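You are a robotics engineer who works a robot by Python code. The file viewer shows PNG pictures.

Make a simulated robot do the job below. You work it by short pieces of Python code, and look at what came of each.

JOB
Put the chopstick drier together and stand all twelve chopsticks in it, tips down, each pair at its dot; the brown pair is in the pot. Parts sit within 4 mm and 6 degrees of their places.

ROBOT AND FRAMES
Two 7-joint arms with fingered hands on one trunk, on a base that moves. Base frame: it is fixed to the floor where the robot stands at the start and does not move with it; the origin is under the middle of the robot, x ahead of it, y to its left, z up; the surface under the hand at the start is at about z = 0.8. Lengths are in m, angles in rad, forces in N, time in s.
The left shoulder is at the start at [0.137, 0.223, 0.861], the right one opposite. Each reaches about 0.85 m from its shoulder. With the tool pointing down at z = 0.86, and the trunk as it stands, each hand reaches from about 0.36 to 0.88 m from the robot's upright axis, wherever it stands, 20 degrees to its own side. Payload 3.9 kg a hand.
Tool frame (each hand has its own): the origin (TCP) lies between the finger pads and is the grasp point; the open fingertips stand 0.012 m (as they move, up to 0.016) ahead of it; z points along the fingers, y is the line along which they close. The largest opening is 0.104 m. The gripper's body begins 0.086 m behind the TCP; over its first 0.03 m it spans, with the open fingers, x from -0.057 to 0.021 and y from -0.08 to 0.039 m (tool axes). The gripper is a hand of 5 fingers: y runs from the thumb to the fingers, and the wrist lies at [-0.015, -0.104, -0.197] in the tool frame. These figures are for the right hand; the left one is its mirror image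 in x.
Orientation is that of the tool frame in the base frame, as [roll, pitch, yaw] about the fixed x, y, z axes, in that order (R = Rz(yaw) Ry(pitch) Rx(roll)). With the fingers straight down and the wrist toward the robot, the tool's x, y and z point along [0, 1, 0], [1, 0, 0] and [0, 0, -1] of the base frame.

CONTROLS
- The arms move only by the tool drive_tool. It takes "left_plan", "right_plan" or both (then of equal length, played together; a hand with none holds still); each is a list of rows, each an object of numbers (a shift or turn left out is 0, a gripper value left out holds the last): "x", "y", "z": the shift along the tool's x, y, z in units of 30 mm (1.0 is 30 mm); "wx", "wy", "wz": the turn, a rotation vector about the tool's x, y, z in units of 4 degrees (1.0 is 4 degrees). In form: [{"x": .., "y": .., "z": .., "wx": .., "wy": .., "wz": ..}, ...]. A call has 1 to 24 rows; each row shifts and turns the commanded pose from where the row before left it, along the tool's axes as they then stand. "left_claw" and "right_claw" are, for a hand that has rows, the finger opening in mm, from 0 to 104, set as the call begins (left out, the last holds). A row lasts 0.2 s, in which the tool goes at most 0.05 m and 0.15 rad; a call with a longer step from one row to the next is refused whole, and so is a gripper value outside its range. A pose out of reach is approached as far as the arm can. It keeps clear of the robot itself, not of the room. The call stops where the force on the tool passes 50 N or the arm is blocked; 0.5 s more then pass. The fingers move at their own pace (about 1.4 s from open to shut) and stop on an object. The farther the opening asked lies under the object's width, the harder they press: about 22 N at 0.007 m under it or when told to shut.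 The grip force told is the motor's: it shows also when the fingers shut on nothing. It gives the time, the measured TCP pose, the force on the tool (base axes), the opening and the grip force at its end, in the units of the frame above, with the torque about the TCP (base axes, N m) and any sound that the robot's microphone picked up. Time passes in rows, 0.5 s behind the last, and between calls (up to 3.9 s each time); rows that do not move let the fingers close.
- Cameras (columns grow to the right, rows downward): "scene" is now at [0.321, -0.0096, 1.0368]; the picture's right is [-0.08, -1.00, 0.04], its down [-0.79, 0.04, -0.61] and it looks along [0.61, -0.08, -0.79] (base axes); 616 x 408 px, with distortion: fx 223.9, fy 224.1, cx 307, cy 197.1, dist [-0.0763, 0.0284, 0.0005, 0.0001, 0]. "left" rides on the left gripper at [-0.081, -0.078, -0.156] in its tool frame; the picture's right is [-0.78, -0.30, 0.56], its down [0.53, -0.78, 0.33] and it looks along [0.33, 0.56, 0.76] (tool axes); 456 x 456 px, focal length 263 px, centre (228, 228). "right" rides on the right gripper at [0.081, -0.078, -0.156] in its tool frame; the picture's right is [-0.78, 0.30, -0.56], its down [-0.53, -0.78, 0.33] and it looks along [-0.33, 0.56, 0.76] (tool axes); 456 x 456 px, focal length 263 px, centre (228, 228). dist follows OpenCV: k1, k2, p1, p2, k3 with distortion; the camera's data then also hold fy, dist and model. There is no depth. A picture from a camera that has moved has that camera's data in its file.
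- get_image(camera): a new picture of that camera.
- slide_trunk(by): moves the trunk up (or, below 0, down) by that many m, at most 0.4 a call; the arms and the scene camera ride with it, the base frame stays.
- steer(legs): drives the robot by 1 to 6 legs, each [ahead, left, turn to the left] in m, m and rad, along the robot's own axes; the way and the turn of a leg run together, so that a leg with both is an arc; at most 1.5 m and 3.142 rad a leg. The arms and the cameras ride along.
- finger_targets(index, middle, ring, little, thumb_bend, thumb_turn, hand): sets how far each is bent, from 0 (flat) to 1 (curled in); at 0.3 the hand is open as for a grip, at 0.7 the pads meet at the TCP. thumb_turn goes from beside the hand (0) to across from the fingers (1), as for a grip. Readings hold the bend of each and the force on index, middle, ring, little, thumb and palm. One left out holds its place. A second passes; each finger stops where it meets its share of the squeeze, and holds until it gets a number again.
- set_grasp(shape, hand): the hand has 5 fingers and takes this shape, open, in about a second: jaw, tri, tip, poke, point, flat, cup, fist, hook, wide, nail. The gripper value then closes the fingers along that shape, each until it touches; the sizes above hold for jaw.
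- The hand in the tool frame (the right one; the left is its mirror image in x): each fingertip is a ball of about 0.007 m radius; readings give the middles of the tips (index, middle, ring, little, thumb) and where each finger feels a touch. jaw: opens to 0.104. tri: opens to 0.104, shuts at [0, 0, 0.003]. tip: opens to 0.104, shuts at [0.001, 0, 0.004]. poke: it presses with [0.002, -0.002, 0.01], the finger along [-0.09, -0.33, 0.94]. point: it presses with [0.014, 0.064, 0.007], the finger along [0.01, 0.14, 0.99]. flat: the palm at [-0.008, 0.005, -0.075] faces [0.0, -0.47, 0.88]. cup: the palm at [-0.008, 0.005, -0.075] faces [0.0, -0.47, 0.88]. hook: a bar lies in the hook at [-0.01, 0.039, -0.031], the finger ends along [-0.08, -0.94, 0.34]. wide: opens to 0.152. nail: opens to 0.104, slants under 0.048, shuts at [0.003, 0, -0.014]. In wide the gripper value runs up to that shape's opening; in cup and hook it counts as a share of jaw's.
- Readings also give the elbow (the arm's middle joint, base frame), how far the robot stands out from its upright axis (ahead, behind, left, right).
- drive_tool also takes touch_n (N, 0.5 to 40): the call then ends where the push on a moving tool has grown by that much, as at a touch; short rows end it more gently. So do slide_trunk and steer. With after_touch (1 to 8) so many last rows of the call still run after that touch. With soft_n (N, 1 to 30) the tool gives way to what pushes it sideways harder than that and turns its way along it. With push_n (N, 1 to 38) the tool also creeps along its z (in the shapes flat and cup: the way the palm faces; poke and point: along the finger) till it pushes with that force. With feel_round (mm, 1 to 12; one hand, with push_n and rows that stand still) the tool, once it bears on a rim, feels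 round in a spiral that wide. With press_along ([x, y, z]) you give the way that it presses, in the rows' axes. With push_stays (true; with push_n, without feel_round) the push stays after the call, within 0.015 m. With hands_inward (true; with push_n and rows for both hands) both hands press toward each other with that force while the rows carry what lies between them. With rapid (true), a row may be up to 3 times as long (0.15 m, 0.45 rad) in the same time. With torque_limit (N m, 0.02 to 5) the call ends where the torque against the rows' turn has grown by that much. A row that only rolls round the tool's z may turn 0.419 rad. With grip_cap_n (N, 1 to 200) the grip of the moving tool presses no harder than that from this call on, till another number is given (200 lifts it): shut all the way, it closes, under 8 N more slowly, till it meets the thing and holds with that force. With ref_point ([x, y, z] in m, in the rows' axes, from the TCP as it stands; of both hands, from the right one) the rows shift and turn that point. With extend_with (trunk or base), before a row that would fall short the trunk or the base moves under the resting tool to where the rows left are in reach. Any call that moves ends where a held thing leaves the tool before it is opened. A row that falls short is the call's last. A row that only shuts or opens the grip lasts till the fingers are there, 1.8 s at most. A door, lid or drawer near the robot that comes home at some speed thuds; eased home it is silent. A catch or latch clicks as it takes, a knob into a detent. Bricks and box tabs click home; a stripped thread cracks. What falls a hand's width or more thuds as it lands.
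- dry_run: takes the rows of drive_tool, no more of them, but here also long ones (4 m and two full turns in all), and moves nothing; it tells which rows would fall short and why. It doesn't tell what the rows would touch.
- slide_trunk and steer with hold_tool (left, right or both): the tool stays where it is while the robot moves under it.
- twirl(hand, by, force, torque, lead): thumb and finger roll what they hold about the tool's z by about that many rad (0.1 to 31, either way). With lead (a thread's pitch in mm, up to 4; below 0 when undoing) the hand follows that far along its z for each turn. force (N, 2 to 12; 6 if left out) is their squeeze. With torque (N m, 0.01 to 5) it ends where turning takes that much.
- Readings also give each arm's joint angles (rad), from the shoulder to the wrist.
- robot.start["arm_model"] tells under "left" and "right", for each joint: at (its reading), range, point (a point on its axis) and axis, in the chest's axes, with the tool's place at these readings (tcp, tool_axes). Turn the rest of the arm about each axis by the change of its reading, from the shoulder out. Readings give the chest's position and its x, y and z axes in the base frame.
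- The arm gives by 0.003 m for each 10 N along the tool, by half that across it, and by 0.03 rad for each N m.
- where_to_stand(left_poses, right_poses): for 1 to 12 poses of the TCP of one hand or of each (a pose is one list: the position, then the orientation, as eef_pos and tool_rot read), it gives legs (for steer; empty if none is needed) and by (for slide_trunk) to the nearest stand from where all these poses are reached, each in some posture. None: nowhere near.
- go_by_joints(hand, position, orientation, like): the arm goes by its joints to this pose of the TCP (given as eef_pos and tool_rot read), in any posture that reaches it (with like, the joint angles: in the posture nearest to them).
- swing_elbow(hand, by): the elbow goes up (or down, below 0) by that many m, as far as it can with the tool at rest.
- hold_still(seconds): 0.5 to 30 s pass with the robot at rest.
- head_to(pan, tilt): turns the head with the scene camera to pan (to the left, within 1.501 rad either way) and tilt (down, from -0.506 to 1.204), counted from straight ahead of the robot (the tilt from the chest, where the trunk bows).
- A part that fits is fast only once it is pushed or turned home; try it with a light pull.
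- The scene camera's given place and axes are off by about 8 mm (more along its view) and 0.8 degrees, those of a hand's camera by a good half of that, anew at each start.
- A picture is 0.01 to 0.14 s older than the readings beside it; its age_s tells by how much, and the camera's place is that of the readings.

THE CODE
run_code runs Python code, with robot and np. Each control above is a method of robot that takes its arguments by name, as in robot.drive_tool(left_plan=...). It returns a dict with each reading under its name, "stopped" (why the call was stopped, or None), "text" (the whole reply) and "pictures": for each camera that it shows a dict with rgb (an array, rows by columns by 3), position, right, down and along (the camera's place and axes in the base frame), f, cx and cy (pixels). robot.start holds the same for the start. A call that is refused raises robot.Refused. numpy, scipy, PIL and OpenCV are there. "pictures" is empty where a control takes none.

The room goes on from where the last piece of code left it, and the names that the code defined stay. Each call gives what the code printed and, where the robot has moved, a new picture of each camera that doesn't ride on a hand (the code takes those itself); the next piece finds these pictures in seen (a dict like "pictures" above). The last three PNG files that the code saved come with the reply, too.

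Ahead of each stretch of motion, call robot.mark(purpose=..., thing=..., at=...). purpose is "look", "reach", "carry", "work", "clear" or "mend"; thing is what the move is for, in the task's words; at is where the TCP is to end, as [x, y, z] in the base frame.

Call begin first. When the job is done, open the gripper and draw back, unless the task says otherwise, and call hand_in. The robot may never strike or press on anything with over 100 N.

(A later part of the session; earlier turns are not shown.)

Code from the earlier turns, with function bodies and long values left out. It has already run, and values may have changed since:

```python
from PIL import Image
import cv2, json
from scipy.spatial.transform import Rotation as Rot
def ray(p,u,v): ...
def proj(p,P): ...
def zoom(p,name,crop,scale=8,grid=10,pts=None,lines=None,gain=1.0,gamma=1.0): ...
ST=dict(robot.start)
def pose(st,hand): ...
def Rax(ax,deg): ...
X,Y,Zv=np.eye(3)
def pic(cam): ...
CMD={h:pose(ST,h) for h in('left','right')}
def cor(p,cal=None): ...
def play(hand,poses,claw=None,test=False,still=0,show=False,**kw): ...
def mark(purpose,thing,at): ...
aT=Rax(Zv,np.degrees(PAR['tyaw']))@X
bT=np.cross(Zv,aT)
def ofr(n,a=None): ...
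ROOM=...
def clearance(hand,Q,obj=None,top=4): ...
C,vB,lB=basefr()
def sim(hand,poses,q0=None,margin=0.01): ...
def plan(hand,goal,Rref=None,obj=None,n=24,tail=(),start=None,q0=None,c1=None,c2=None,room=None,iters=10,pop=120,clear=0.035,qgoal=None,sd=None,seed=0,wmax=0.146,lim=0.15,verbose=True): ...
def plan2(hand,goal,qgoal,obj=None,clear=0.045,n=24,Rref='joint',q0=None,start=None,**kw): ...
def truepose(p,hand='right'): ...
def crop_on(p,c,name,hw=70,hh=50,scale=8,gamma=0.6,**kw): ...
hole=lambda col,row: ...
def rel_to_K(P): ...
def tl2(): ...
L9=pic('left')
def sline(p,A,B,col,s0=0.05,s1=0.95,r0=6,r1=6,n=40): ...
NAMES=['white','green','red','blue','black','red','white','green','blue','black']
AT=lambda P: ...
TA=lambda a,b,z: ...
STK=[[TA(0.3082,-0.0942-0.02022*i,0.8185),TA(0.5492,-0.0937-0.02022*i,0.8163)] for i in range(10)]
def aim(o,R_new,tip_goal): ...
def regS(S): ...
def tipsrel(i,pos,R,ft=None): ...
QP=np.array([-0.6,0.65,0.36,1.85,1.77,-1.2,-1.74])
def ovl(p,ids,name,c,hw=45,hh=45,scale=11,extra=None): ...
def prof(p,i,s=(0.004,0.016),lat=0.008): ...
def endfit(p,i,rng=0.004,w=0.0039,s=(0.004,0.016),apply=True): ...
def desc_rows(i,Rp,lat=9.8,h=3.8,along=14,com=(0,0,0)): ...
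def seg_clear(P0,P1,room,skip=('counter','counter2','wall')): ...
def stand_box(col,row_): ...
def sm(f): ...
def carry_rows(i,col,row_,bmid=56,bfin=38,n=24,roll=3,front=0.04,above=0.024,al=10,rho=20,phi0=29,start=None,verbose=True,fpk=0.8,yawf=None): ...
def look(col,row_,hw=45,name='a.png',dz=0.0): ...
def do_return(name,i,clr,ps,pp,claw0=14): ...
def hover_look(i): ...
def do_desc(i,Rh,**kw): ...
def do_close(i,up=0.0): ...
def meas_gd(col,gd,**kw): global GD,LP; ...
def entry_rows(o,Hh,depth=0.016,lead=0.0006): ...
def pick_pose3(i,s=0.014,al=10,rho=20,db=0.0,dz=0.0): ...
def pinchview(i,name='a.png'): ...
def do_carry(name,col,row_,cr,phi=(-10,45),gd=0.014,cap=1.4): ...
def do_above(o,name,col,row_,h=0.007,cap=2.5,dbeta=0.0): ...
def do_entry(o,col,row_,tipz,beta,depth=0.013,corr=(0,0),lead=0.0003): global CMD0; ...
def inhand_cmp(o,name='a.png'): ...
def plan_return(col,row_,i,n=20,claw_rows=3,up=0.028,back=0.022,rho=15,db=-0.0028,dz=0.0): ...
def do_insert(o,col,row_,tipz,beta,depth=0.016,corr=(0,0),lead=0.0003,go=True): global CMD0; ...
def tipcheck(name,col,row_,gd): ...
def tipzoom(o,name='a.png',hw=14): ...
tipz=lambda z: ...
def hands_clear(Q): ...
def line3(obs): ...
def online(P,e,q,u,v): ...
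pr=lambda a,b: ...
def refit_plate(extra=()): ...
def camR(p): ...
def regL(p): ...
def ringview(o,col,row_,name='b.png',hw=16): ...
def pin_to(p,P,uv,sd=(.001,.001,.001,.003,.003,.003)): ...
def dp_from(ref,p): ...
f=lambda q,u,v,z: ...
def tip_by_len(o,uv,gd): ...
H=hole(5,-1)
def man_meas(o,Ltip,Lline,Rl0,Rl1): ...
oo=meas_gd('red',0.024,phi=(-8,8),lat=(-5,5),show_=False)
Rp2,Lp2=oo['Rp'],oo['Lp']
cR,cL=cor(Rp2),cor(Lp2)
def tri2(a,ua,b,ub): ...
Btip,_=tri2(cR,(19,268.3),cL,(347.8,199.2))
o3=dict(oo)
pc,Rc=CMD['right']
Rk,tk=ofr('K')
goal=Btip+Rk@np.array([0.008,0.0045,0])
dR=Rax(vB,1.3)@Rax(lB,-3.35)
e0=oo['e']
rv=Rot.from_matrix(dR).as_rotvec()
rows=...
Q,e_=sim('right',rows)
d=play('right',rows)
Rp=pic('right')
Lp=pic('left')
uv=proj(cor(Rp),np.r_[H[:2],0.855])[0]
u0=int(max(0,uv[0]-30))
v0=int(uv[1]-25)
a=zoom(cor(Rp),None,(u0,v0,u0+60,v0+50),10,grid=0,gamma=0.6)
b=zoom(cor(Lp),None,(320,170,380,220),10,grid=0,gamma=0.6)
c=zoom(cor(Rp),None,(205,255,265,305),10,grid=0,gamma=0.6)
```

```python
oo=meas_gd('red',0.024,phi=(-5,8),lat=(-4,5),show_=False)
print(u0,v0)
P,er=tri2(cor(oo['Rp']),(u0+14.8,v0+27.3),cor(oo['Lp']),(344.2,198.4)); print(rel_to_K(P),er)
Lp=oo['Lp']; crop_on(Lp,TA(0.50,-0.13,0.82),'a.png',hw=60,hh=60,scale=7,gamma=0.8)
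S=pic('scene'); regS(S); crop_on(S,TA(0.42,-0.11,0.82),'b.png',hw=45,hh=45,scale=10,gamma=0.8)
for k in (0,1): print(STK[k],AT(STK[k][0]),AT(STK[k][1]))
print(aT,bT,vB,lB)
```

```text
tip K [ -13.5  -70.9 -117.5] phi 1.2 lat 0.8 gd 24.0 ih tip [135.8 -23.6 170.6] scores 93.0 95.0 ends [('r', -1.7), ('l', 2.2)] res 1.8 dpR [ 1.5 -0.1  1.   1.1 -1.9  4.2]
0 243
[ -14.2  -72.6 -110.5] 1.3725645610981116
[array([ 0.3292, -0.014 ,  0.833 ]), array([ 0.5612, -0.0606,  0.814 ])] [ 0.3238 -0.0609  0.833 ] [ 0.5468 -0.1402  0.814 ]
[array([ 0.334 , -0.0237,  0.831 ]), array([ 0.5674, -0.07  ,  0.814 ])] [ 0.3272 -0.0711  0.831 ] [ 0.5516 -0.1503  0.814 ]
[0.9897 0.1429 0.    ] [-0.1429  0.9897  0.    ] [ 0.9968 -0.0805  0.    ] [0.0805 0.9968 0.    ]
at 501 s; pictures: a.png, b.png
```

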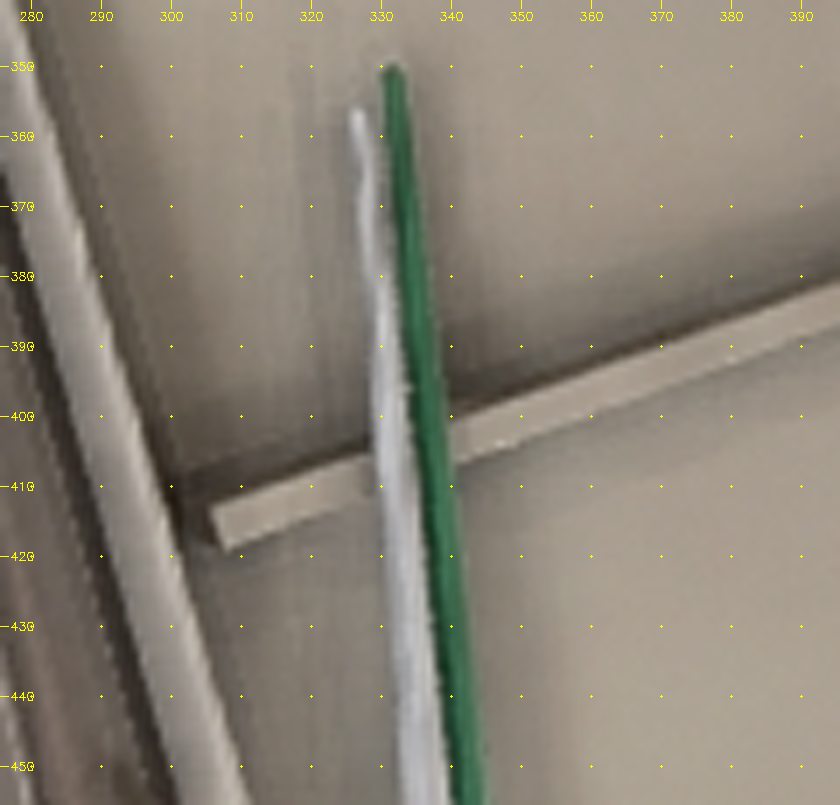

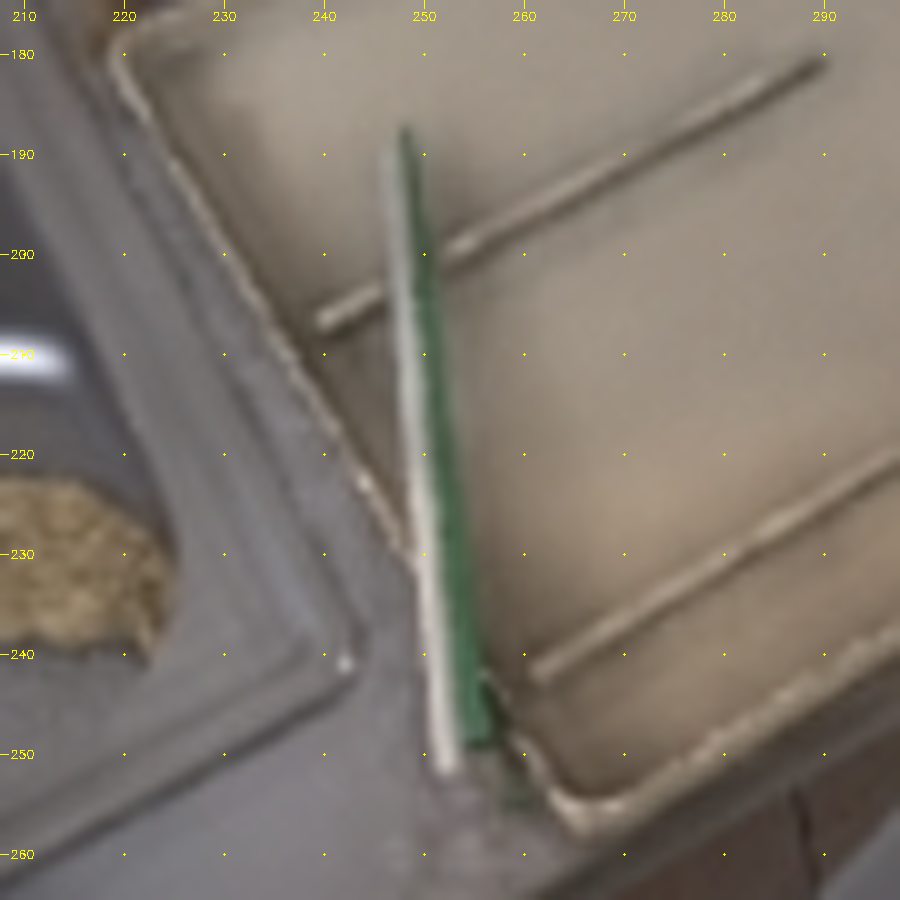

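```python
ROOM['s5f']=stand_box(5,-1)
def plan_to(hov,n=20,claw_rows=3,up=0.02,back=0.022):
    pc,Rc=CMD['right']
    clr=[(pc,Rc)]*claw_rows+[(pc+f*(up*Zv-back*vB),Rc) for f in(0.2,0.55,1.0)]
    Q,er=sim('right',clr)
    ps=plan2('right',hov,QP,None,clear=0.04,n=n,q0=Q[-1],start=clr[-1])
    print(clearance('right',plan.last[4][:8],None,4),'j6 max',plan.last[4][:,5].max().round(2))
    return clr,ps
ppD,RD=pick_pose3(1,0.078,rho=10,db=0.0115,dz=0.013)
hov=(ppD+0.012*Zv,RD)
clr,ps=plan_to(hov,up=0.026)
A,B=STK[1]; eg=(B-A)/np.linalg.norm(B-A)
ppG,RG=pick_pose3(1,0.013-0.030,rho=10)
print(ppD,ppG)
Q,e_=sim('right',clr+ps+[(ppD,RD),(ppD-0.03*eg,RD),(ppG+0.02*Zv,RG),(ppG,RG)]); print(e_.max(),Q[-5:].round(2))
print(play('right',clr+ps[:18],test=True))
print(tipsrel(1,ppD,RD,ft=[[0.001,0.014,0.0044],0*Zv,0*Zv,0*Zv,[-0.0004,-0.0145,0.003]]))
print(hands_clear(Q))
```

```text
cost 0.53 {'err': 0.0, 'margin': 0.434, 'dp': 0.027, 'dw': 0.039, 'dq': 0.092, 'length': 0.438, 'turn': 0.525, 'clear': 0.013} q end [-0.12  0.45 -0.18  2.08  0.76 -1.07 -0.66] x [-0.14  0.04 -0.09  0.09 -0.01  0.07  0.    0.05  0.06  0.06]
   tcp [[0.75, -0.13, 1.08], [0.67, -0.1, 1.03], [0.59, -0.07, 0.97], [0.51, -0.05, 0.93], [0.45, -0.03, 0.88]] elbow z [1.1  1.06 1.03 1.01 0.99 0.97 0.97] [(0.013, 'counter', 'hand0', 19), (0.02, 's5f', 'hand0', 0), (0.045, 's5b', 'hand0', 0)]
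[(0.02, 's5f', 'hand0', 0), (0.045, 's5b', 'hand0', 0), (0.049, 's4b', 'hand0', 0), (0.068, 's2f', 'hand1', 0)] j6 max -1.07
[ 0.4126 -0.0282  0.842 ] [ 0.3174 -0.021   0.8357]
5.098131482939886e-16 [[-0.12  0.45 -0.18  2.08  0.76 -1.07 -0.66]
 [-0.13  0.45 -0.19  2.05  0.76 -1.03 -0.69]
 [-0.19  0.42 -0.2   2.13  0.69 -1.04 -0.65]
 [-0.36  0.38 -0.24  2.31  0.53 -1.04 -0.59]
 [-0.38  0.38 -0.25  2.25  0.54 -0.98 -0.62]]
24 rows: every row is in reach
every row is in reach
[[76.9 25.4 14.5]
 [78.3 -2.9 11.2]]
(0.117, 'hand4', 'hand2', 17)
at 501 s; pictures: scene
```

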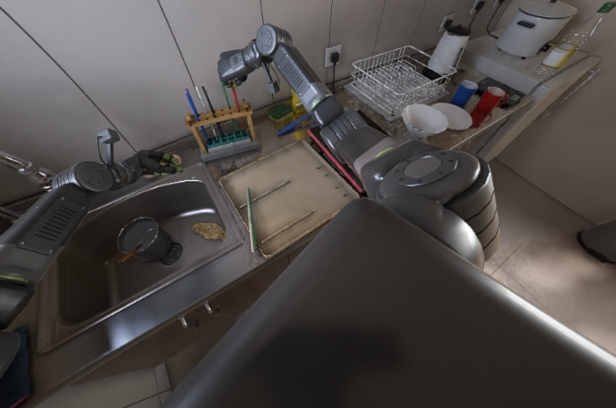

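```python
mark('clear','red chopstick',clr[-1][0]); d=play('right',clr,claw=14)
if not d['stopped']:
    mark('reach','green chopstick',ppD); d=play('right',ps)
    Rh=pic('right'); Lh=pic('left'); Lh['dp']=L9['dp'].copy()
    ovl(Rh,[0,1],'a.png',STK[1][0]+0.04*eg,hw=70,hh=60,scale=7)
    Image.fromarray(cv2.resize(Lh['rgb'][:,200:],None,fx=2,fy=2,interpolation=cv2.INTER_CUBIC)).save('b.png')
    pos,R=truepose(Rh); print(tipsrel(1,pos,R).tolist(),ST['right_fingertips'][0],ST['right_fingertips'][4])
```

```text
t 503.3 stopped None pos [ 0.7636 -0.1322  1.0923] err [-0.0005  0.0001 -0.0008] rot err [-0.001  0.002 -0.001] F [-0.2, -0.6, 0.7] T [-0.05, 0.02, 0.01] open 0.0157 grip 0.0
   q [0.84, 0.658, -0.131, 1.29, 1.079, -1.204, -1.312] elbow [0.3809, -0.3231, 1.1023] ff [0.0, 0.0, 0.0, 0.0, 0.0, 0.0]
   >> right joints allow a turn about the tool's z of: [2.094, -2.094]
t 508.1 stopped None pos [ 0.4121 -0.0278  0.8536] err [-0.0005  0.0004 -0.0004] rot err [-0.007 -0.005 -0.001] F [0.0, 0.6, -0.5] T [-0.01, 0.01, 0.01] open 0.0157 grip 0.1
   q [-0.124, 0.436, -0.169, 2.084, 0.749, -1.077, -0.675] elbow [0.1503, -0.3596, 0.9653] ff [0.0, 0.0, 0.1, 0.1, 0.0, 0.0]
   >> right joints allow a turn about the tool's z of: [0.873, -4.363]
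[[74.0, 26.2, 26.8], [75.2, -1.3, 23.0]] [0.0014, 0.0139, 0.0035] [0.0004, -0.0139, 0.0029]
at 508 s; pictures: scene, a.png, b.png
```

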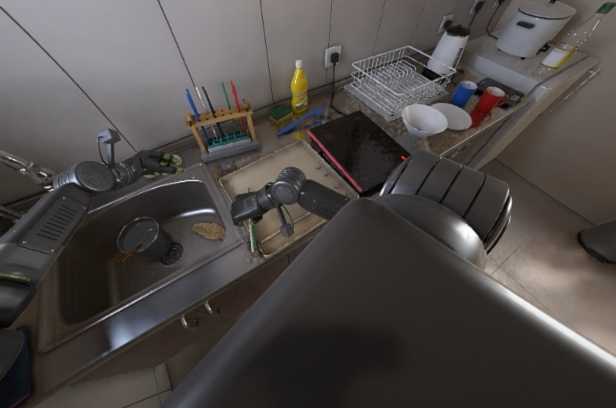

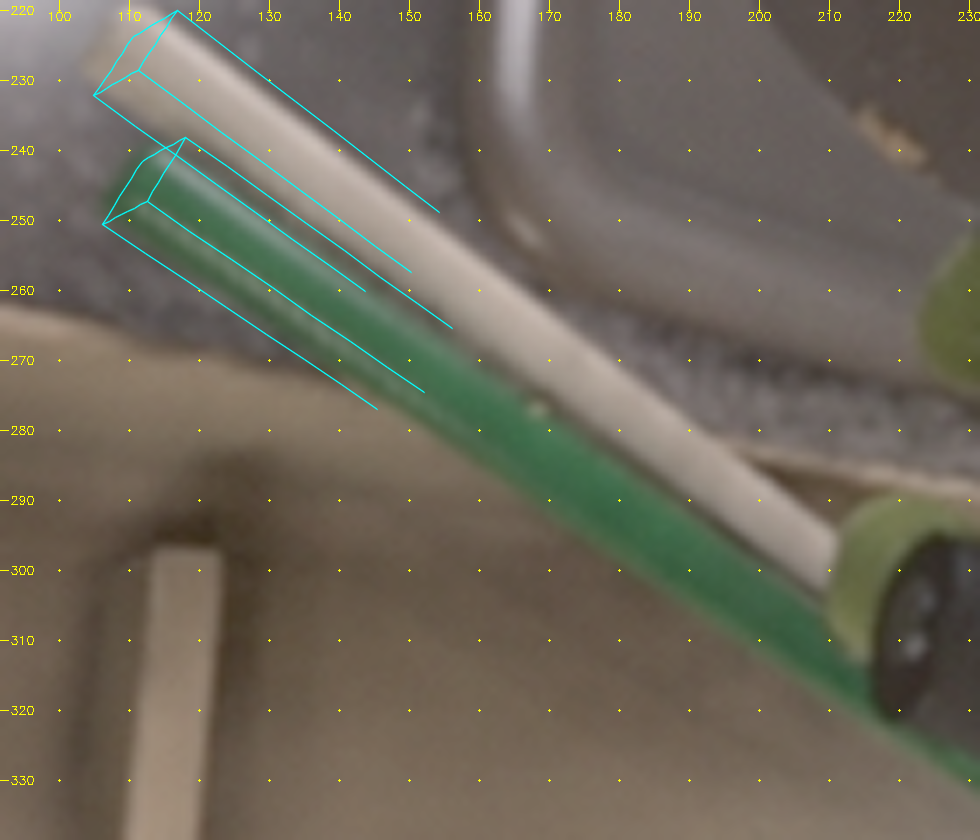

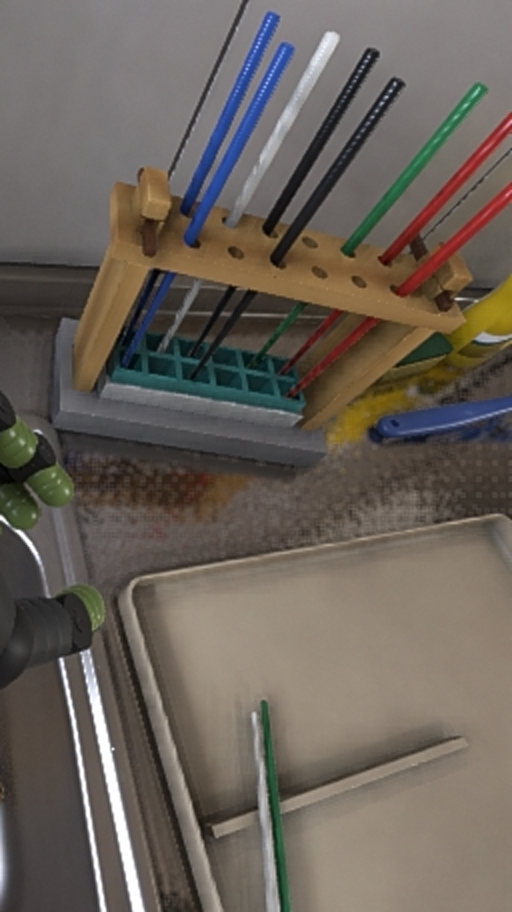

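```python
S=pic('scene'); regS(S)
crop_on(S,hole(4,-1)+0.02*Zv,'b.png',hw=50,hh=50,scale=9,gamma=0.8)
fit={}
for k in (1,0):
    A,B=STK[k]; nm=NAMES[k]
    ls=[sline(cor(Rh),A,B,nm,0.03,0.27,3,3),sline(cor(Lh),A,B,nm,0.62,0.97,2,2)]
    print(nm,[(m['off'],round(m['score'],1)) if m else None for m in ls])
    for m,p in zip(ls,(Rh,Lh)):
        if m: m['p']=p
    fit[k]=ls
def zl(p,k,s0,s1,name,box,scale):
    A,B=STK[k]; e=(B-A)/np.linalg.norm(B-A); lf=np.cross(Zv,e); lf/=np.linalg.norm(lf)
    zoom(cor(p),name,box,scale,grid=0,gamma=0.7,pts=[STK[j][0]+s*(STK[j][1]-STK[j][0]) for j in(0,1) for s in np.linspace(0,1,25)])
zl(Rh,1,0,1,'a.png',(95,210,295,380),5)
```

```text
green [((np.float64(-3.7), np.float64(-3.6)), 2.2), ((np.float64(-2.9), np.float64(-2.9)), 3.2)]
white [((np.float64(-4.0), np.float64(-4.0)), 7.7), ((np.float64(-3.0), np.float64(-3.0)), 6.6)]
at 508 s; pictures: b.png, a.png
```

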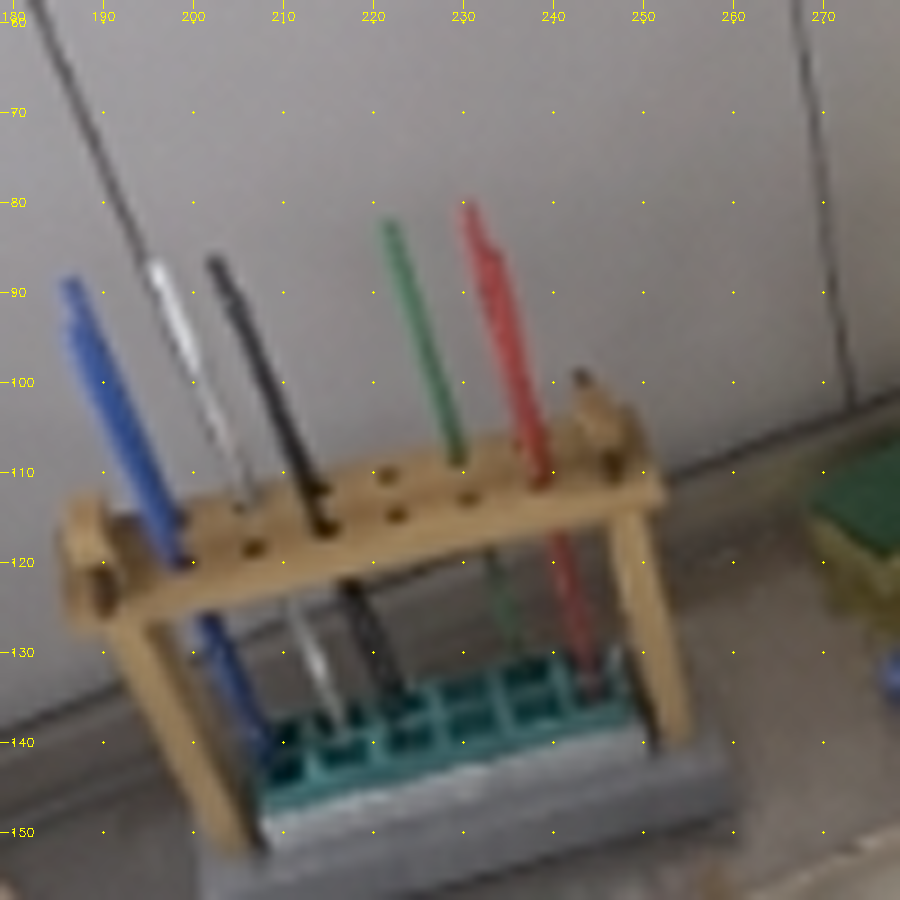

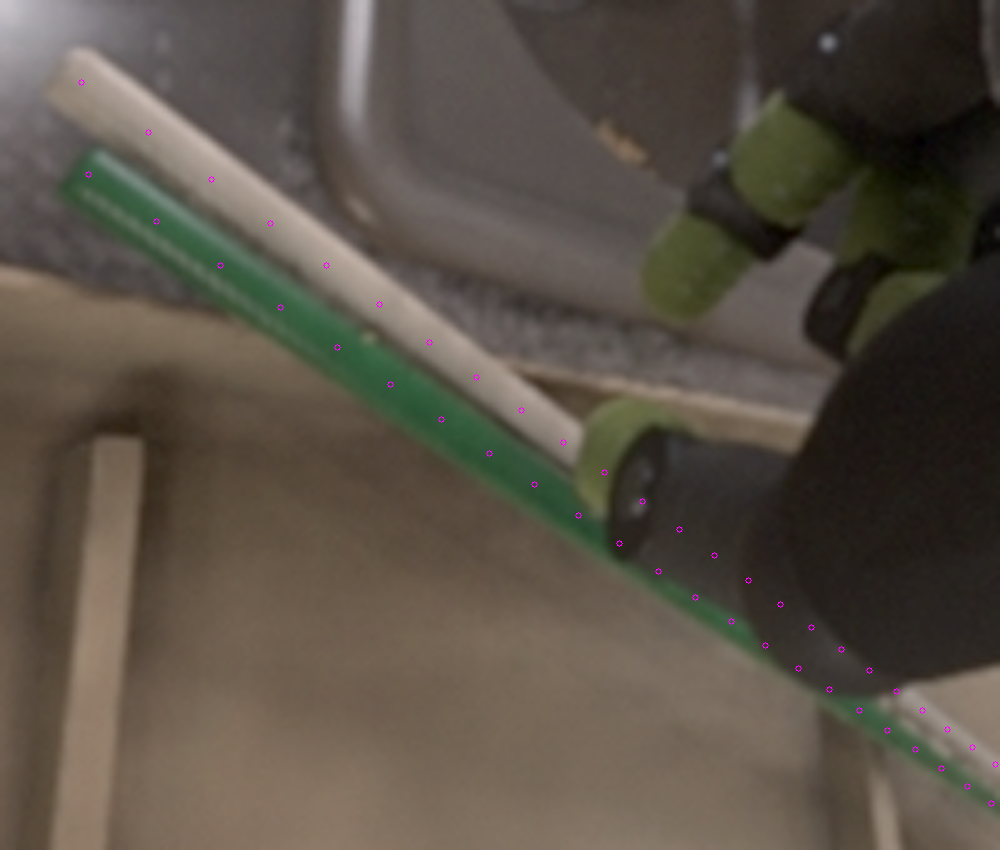

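```python
pos,R=truepose(Rh); t=tipsrel(1,pos,R)[1]
lfg=np.cross(Zv,eg); lfg/=np.linalg.norm(lfg); upg=np.cross(eg,lfg)
pc,Rc=CMD['right']
def thumb_at(al,la,h): return (pc+((al-t[0])*eg+(la-t[1])*lfg+(h-t[2])*upg)/1e3,Rc)
rows=[thumb_at(76,-2.0,18),thumb_at(77,-2.4,13.5),thumb_at(77,-2.4,12),thumb_at(77,-2.4,11),thumb_at(77,-2.4,10.2),thumb_at(77,-2.4,9.6)]
d=play('right',rows,touch_n=1.5); print(d.get('right_touch'))
Rp=pic('right'); pos,R=truepose(Rp); print(tipsrel(1,pos,R).tolist(),ST['right_fingertips'][4])
zl(Rp,1,0,1,'a.png',(95,190,295,360),5)
```

```text
t 510.0 stopped stopped in row 6 (right hand): the force on the tool changed by as much as was asked; the commanded pose now lies on the row's line, as far along as the tool got pos [ 0.4132 -0.0291  0.8403] err [ 0.      0.0003 -0.0002] rot err [-0.007 -0.005 -0.001] F [0.3, -0.1, 1.1] T [-0.01, 0.01, 0.02] open 0.014 grip 0.0
   q [-0.134, 0.436, -0.175, 2.051, 0.756, -1.04, -0.702] elbow [0.147, -0.3612, 0.9659] ff [0.1, 0.0, 0.0, 0.0, 1.6, 0.1]
   >> right joints allow a turn about the tool's z of: [0.873, -4.363]
   >> stopped in row 6 (right hand): the force on the tool changed by as much as was asked; the commanded pose now lies on the row's line, as far along as the tool got
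[None, None, None, None, [0.0019, -0.0146, 0.0094]]
[[76.1, 24.2, 15.7], [77.7, -4.2, 11.4]] [0.0, -0.0148, 0.0033]
at 510 s; pictures: scene, a.png
```

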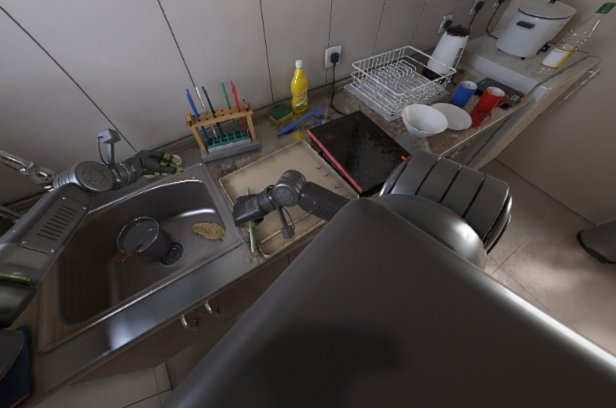

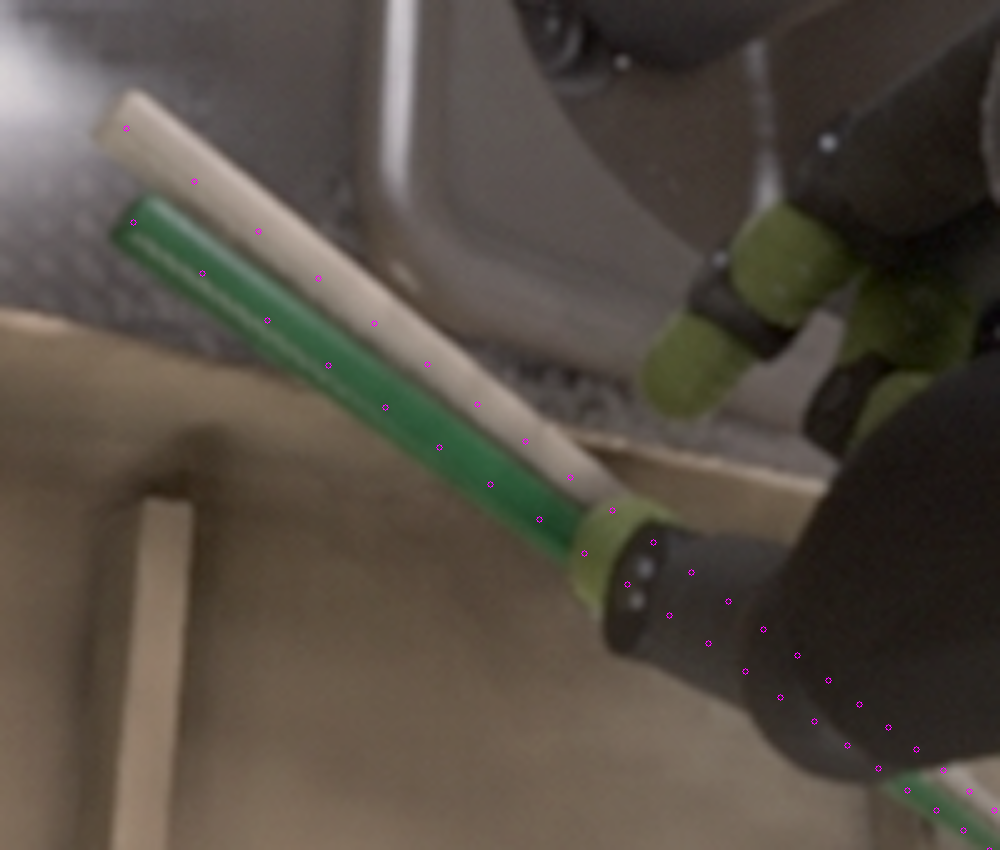

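```python
pc,Rc=CMD['right']; pD0=pc.copy()
mark('work','green chopstick',pc-0.031*eg)
rows=[(pc-s*eg-0.03*s*lfg-0.01*s*Zv,Rc) for s in(0.001,0.004,0.008,0.012,0.014)]
d=play('right',rows); print(d.get('right_touch'))
Rp=pic('right'); pos,R=truepose(Rp); print(tipsrel(1,pos,R).tolist(),ST['right_fingertips'][4])
zl(Rp,1,0,1,'a.png',(95,190,295,360),5)
Lp=pic('left'); Lp['dp']=L9['dp'].copy(); crop_on(Lp,TA(0.50,-0.13,0.82),'b.png',hw=60,hh=60,scale=7,gamma=0.8)
```

```text
t 511.3 stopped None pos [ 0.3993 -0.0274  0.8419] err [-0.0001 -0.0006  0.0007] rot err [0. 0. 0.] F [0.1, -0.7, 0.7] T [-0.01, -0.01, 0.0] open 0.0151 grip 0.1
   q [-0.169, 0.428, -0.183, 2.089, 0.723, -1.038, -0.682] elbow [0.1361, -0.3617, 0.9677] ff [0.0, 0.0, 0.0, 0.0, 1.1, 0.0]
   >> right joints allow a turn about the tool's z of: [0.698, -4.363]
[None, None, None, None, [0.0012, -0.0146, 0.0099]]
[[62.0, 22.7, 14.9], [63.6, -5.7, 10.7]] [0.0, -0.0148, 0.0033]
at 511 s; pictures: scene, a.png, b.png
```

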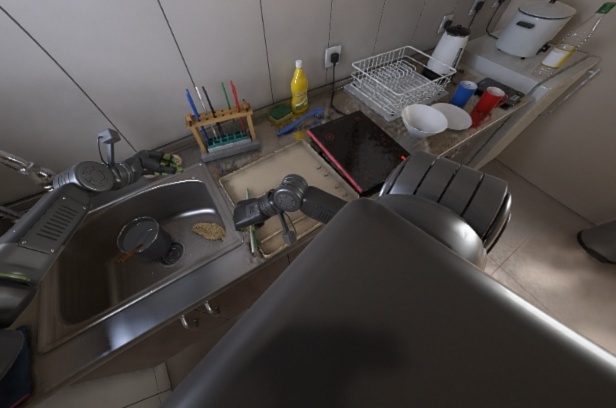

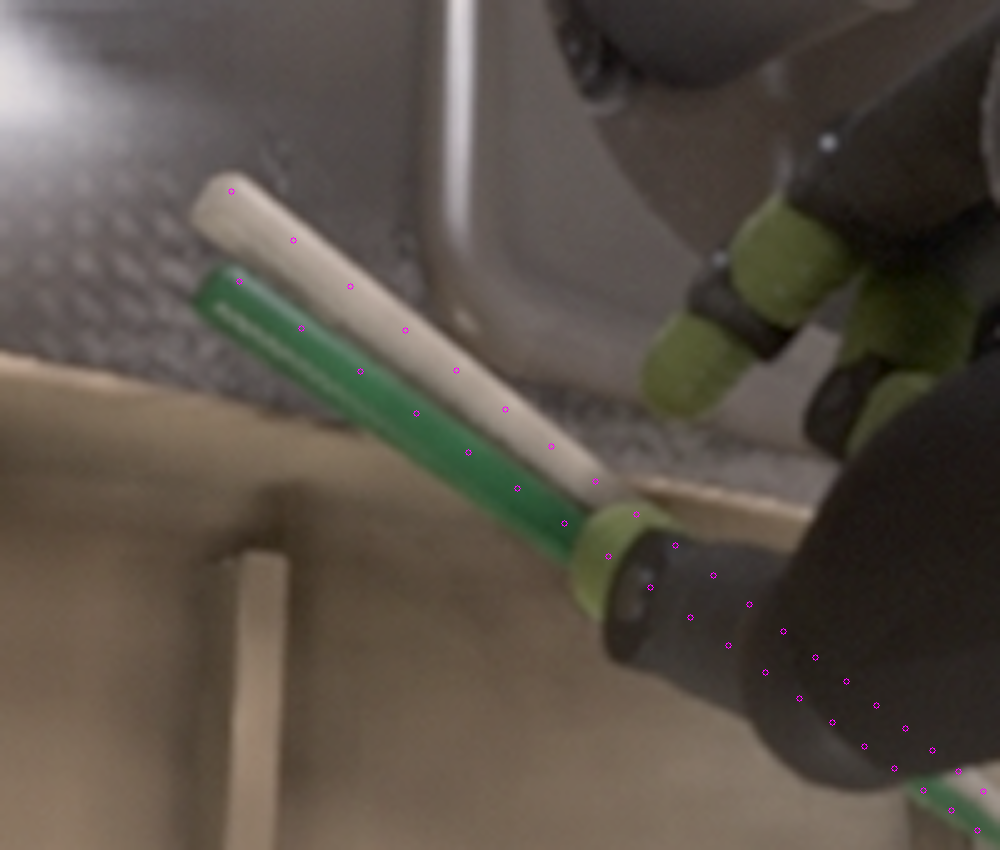

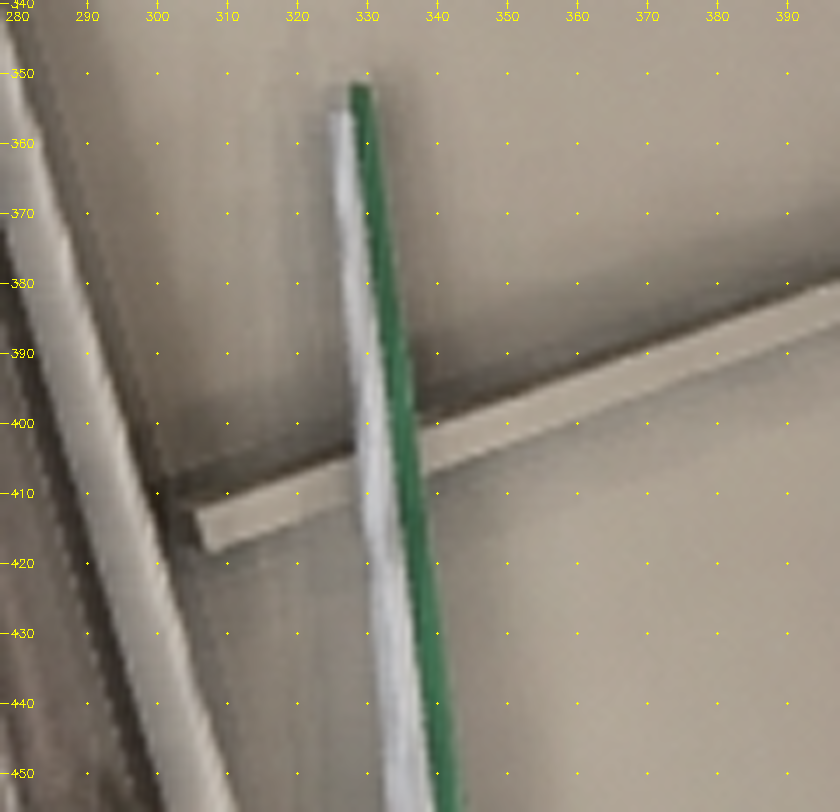

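```python
print(endfit(Rp,0,rng=0.004,apply=False),endfit(Rp,1,rng=0.004,apply=False))
A,B=STK[0]; ew=(B-A)/np.linalg.norm(B-A); lfw=np.cross(Zv,ew); lfw/=np.linalg.norm(lfw); upw=np.cross(ew,lfw)
ppW,RW=pick_pose3(0,-0.016,rho=8,db=0.0,dz=0.0)
pc,Rc=CMD['right']
print(pc,ppW,Rot.from_matrix(RW@Rc.T).as_rotvec())
def mixR(R0,R1,f): return Rot.from_rotvec(f*Rot.from_matrix(R1@R0.T).as_rotvec()).as_matrix()@R0
hv=ppW+0.004*Zv
fs=[0.0,0.08,0.26,0.5,0.74,0.92,1.0,1.0,1.0]; zs=[0.004,0.009,0.012,0.014,0.015,0.0145,0.012,0.005,0.002]
z0=pc[2]; rows=[]
for k,f in enumerate(fs):
    p=pc+f*(ppW-pc); p[2]=[z0+0.004,z0+0.009,z0+0.012,z0+0.013,z0+0.013,z0+0.012,z0+0.007,ppW[2]+0.004,ppW[2]+0.001][k]; rows.append((p,mixR(Rc,RW,f)))
ft10=[[0.001,0.012,0.004],0*Zv,0*Zv,0*Zv,[0,-0.012,0.003]]
for p,R in rows: print(tipsrel(0,p,R,ft=ft10).tolist())
print(play('right',rows,test=True))
```

```text
0 white perp -2.1 half width 4.3 -> left -2.6 mm score 5.6
1 green perp -0.3 half width 4.1 -> left -0.4 mm score 4.5
-0.0026308601879905407 -0.00036223773442533555
[ 0.3994 -0.0268  0.8412] [ 0.3136 -0.0114  0.8378] [-0.0275  0.0116 -0.0014]
[[70.0, 13.8, 15.8], [71.1, -10.0, 13.0]]
[[62.7, 13.7, 20.2], [63.8, -10.2, 17.4]]
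[[46.8, 13.3, 21.8], [47.9, -10.5, 19.2]]
[[25.9, 12.9, 21.1], [26.9, -11.0, 18.6]]
[[5.1, 12.4, 19.3], [6.1, -11.5, 17.0]]
[[-10.5, 12.1, 17.0], [-9.5, -11.8, 14.8]]
[[-17.0, 12.0, 11.4], [-16.0, -12.0, 9.3]]
[[-16.5, 12.0, 5.1], [-15.5, -12.0, 3.0]]
[[-16.3, 12.0, 2.1], [-15.3, -12.0, 0.0]]
9 rows: every row is in reach
every row is in reach
at 511 s; pictures: scene
```

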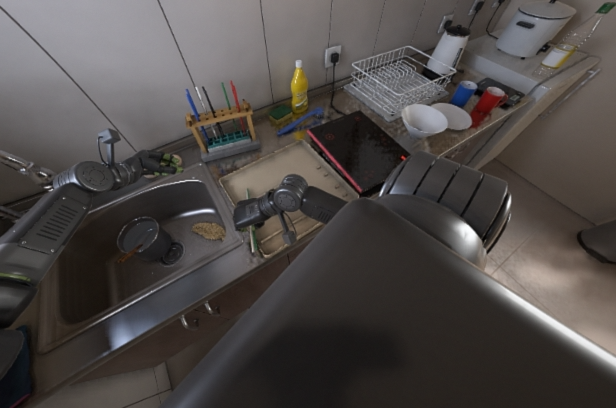

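```python
rows=[(p-0.002*ew*min(1,k/5),R) for k,(p,R) in enumerate(rows)]
mark('reach','white chopstick',ppW+0.029*ew)
d=play('right',rows,claw=10); print(d.get('right_touch'))
Rh=pic('right'); pos,R=truepose(Rh); print(tipsrel(0,pos,R).tolist(),ST['right_fingertips'][0],ST['right_fingertips'][4])
ovl(Rh,[0,1],'a.png',STK[0][0]-0.005*ew,hw=45,hh=40,scale=11)
S=pic('scene'); regS(S); crop_on(S,TA(0.34,-0.08,0.83),'b.png',hw=35,hh=35,scale=12,gamma=0.8)
```

```text
t 513.5 stopped None pos [ 0.3114 -0.0117  0.84  ] err [-0.0003 -0.0007  0.001 ] rot err [0.007 0.002 0.001] F [0.5, -0.7, 0.5] T [0.0, -0.01, -0.01] open 0.0086 grip 0.1
   q [-0.36, 0.339, -0.284, 2.267, 0.469, -1.045, -0.593] elbow [0.0684, -0.3599, 0.9695] ff [0.0, 0.0, 0.0, 0.0, 0.0, 0.0]
   >> right joints allow a turn about the tool's z of: [0.524, -4.712]
None
[[-20.6, 10.1, 3.8], [-19.2, -15.2, 1.7]] [0.0014, 0.0121, 0.0041] [0.0, -0.0132, 0.0028]
at 514 s; pictures: scene, a.png, b.png
```

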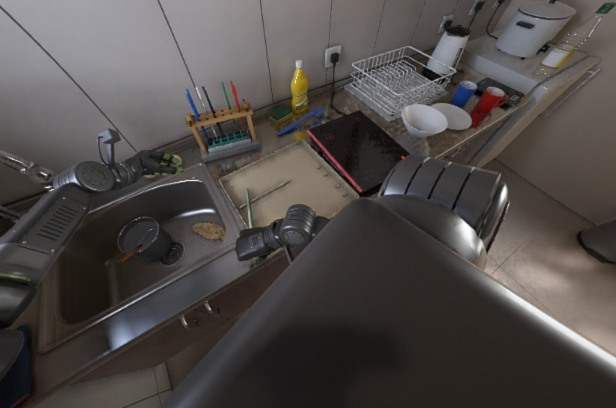

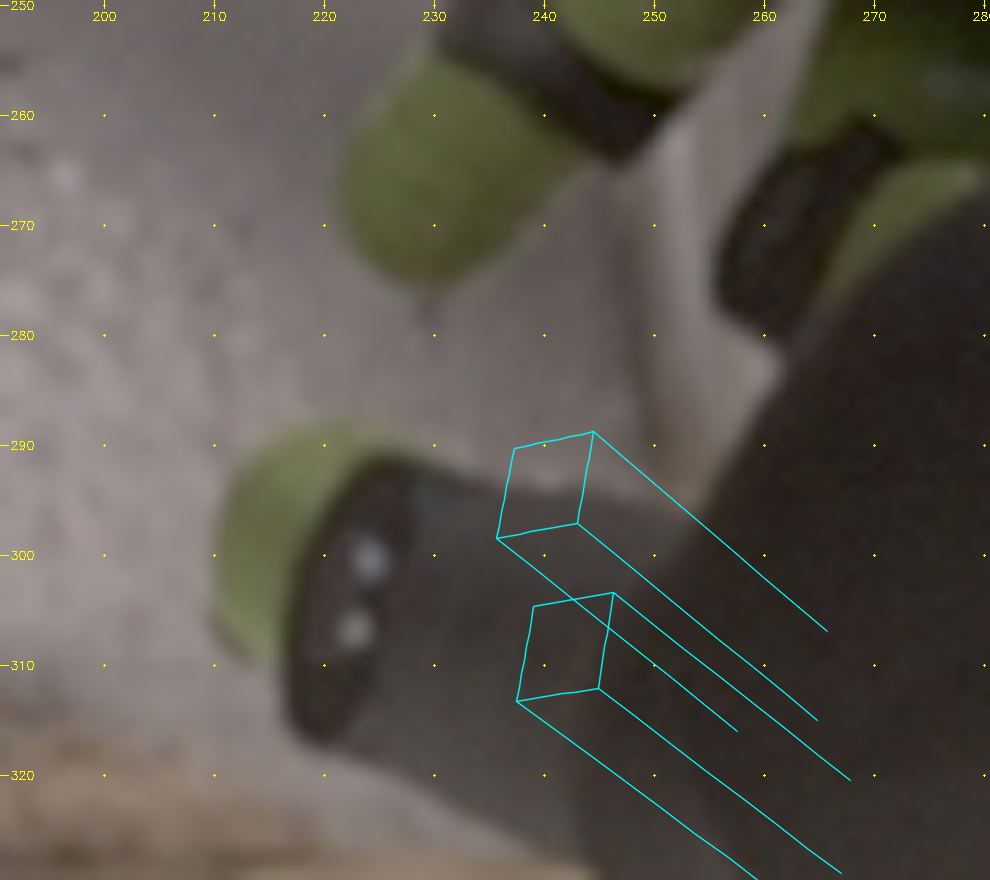

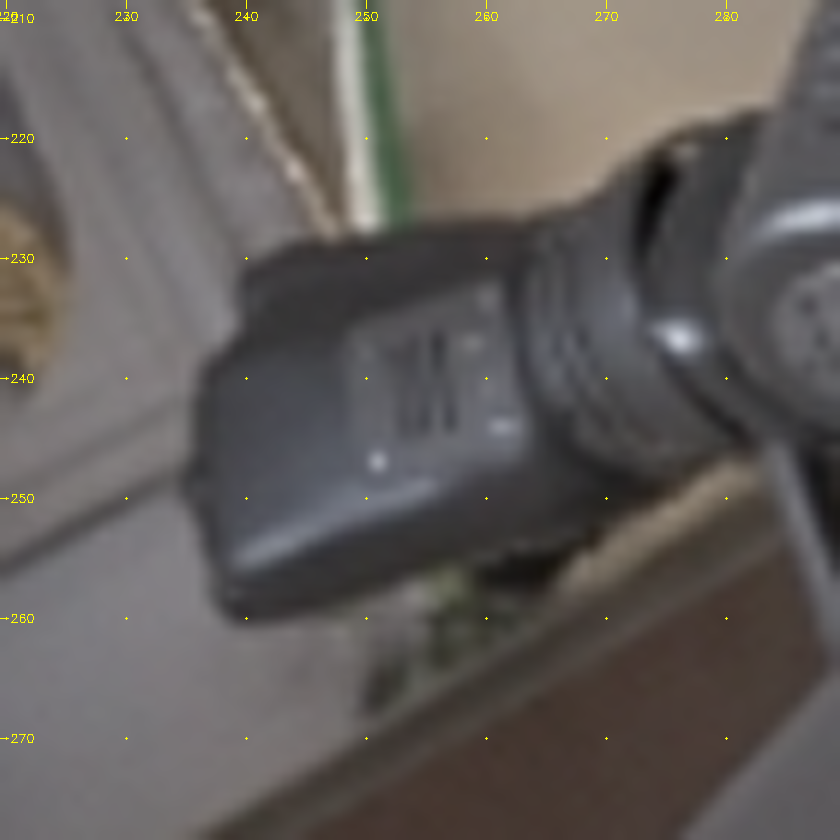

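```python
pc,Rc=CMD['right']
D=0.011*ew-0.0012*upw
rows=[(pc+f*D,Rc) for f in(0.3,0.8,1.0)]
d=play('right',rows); print(d.get('right_touch'))
Rh=pic('right'); pos,R=truepose(Rh); print(tipsrel(0,pos,R).tolist(),tipsrel(0,*pose(ST,'right')).tolist(),tipsrel(0,*CMD['right']).tolist())
ovl(Rh,[0,1],'a.png',STK[0][0]-0.005*ew,hw=36,hh=34,scale=13)
zoom(cor(Rh),'b.png',(200,255,270,320),13,grid=0,gamma=0.6)
```

```text
t 514.4 stopped None pos [ 0.3204 -0.0133  0.838 ] err [-0.0019 -0.0002  0.0011] rot err [0.007 0.    0.002] F [0.4, 0.5, -0.1] T [-0.01, -0.01, 0.01] open 0.0086 grip 0.0
   q [-0.333, 0.353, -0.274, 2.241, 0.503, -1.038, -0.6] elbow [0.0806, -0.3656, 0.9657] ff [0.1, 0.0, 0.0, 0.0, 0.0, 0.0]
   >> right joints allow a turn about the tool's z of: [0.524, -4.538]
None
[[-9.2, 11.8, 0.7], [-7.9, -13.5, -1.5]] [[-9.6, 11.6, 1.8], [-8.3, -13.7, -0.3]] [[-7.6, 12.1, 0.8], [-6.3, -13.2, -1.2]]
at 514 s; pictures: scene, a.png, b.png
```

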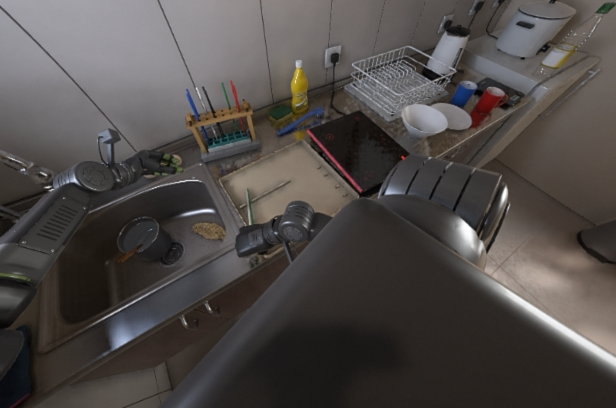

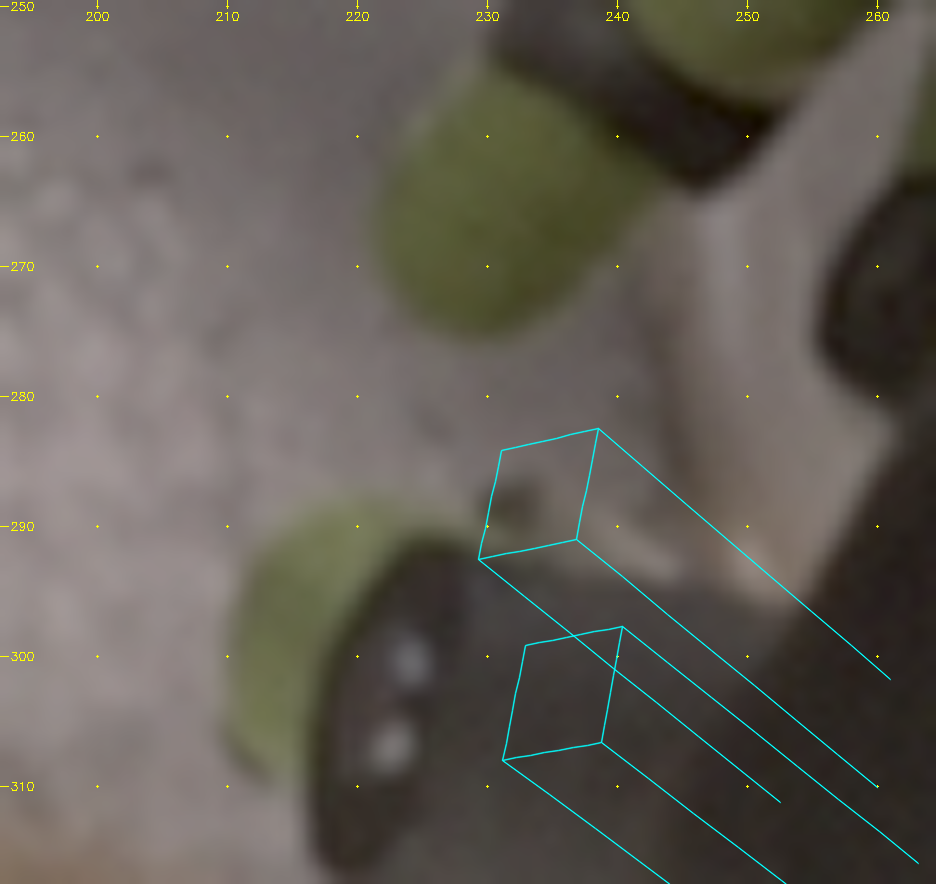

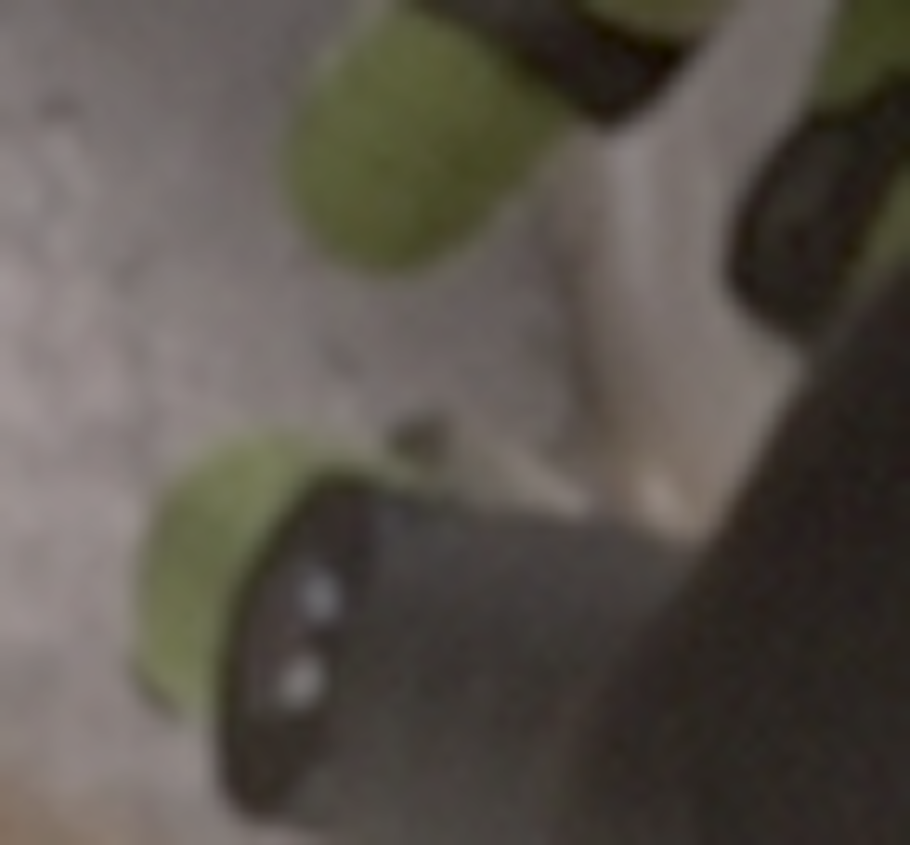

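```python
pc,Rc=CMD['right']
rows=[(pc+s*ew+l*lfw,Rc) for s,l in((0.002,0.0006),(0.006,0.0009),(0.0105,0.001),(0.015,0.0012),(0.019,0.0015),(0.022,0.0018),(0.023,0.002))]
d=play('right',rows,touch_n=2.5); print(d.get('right_touch'))
Rh=pic('right'); pos,R=truepose(Rh); print(tipsrel(0,pos,R).tolist(),tipsrel(0,*pose(ST,'right')).tolist(),tipsrel(0,*CMD['right']).tolist())
ovl(Rh,[0],'a.png',STK[0][0]+0.012*ew,hw=42,hh=38,scale=11)
Lp=pic('left'); Lp['dp']=L9['dp'].copy(); crop_on(Lp,TA(0.50,-0.13,0.82),'b.png',hw=60,hh=70,scale=6,gamma=0.8)
```

```text
t 516.3 stopped None pos [ 0.3441 -0.016   0.8356] err [-0.0011 -0.0003  0.0005] rot err [0.007 0.    0.   ] F [0.6, 0.5, 0.1] T [-0.02, 0.01, -0.01] open 0.0087 grip 0.0
   q [-0.276, 0.38, -0.253, 2.194, 0.564, -1.04, -0.609] elbow [0.0973, -0.3622, 0.9626] ff [0.1, 0.0, 0.0, 0.0, 0.0, 0.1]
   >> right joints allow a turn about the tool's z of: [0.698, -4.538]
None
[[13.9, 12.8, 3.7], [15.3, -12.4, 1.6]] [[14.3, 13.6, 1.3], [15.6, -11.7, -0.8]] [[15.4, 14.1, 0.8], [16.7, -11.2, -1.2]]
at 516 s; pictures: scene, a.png, b.png
```

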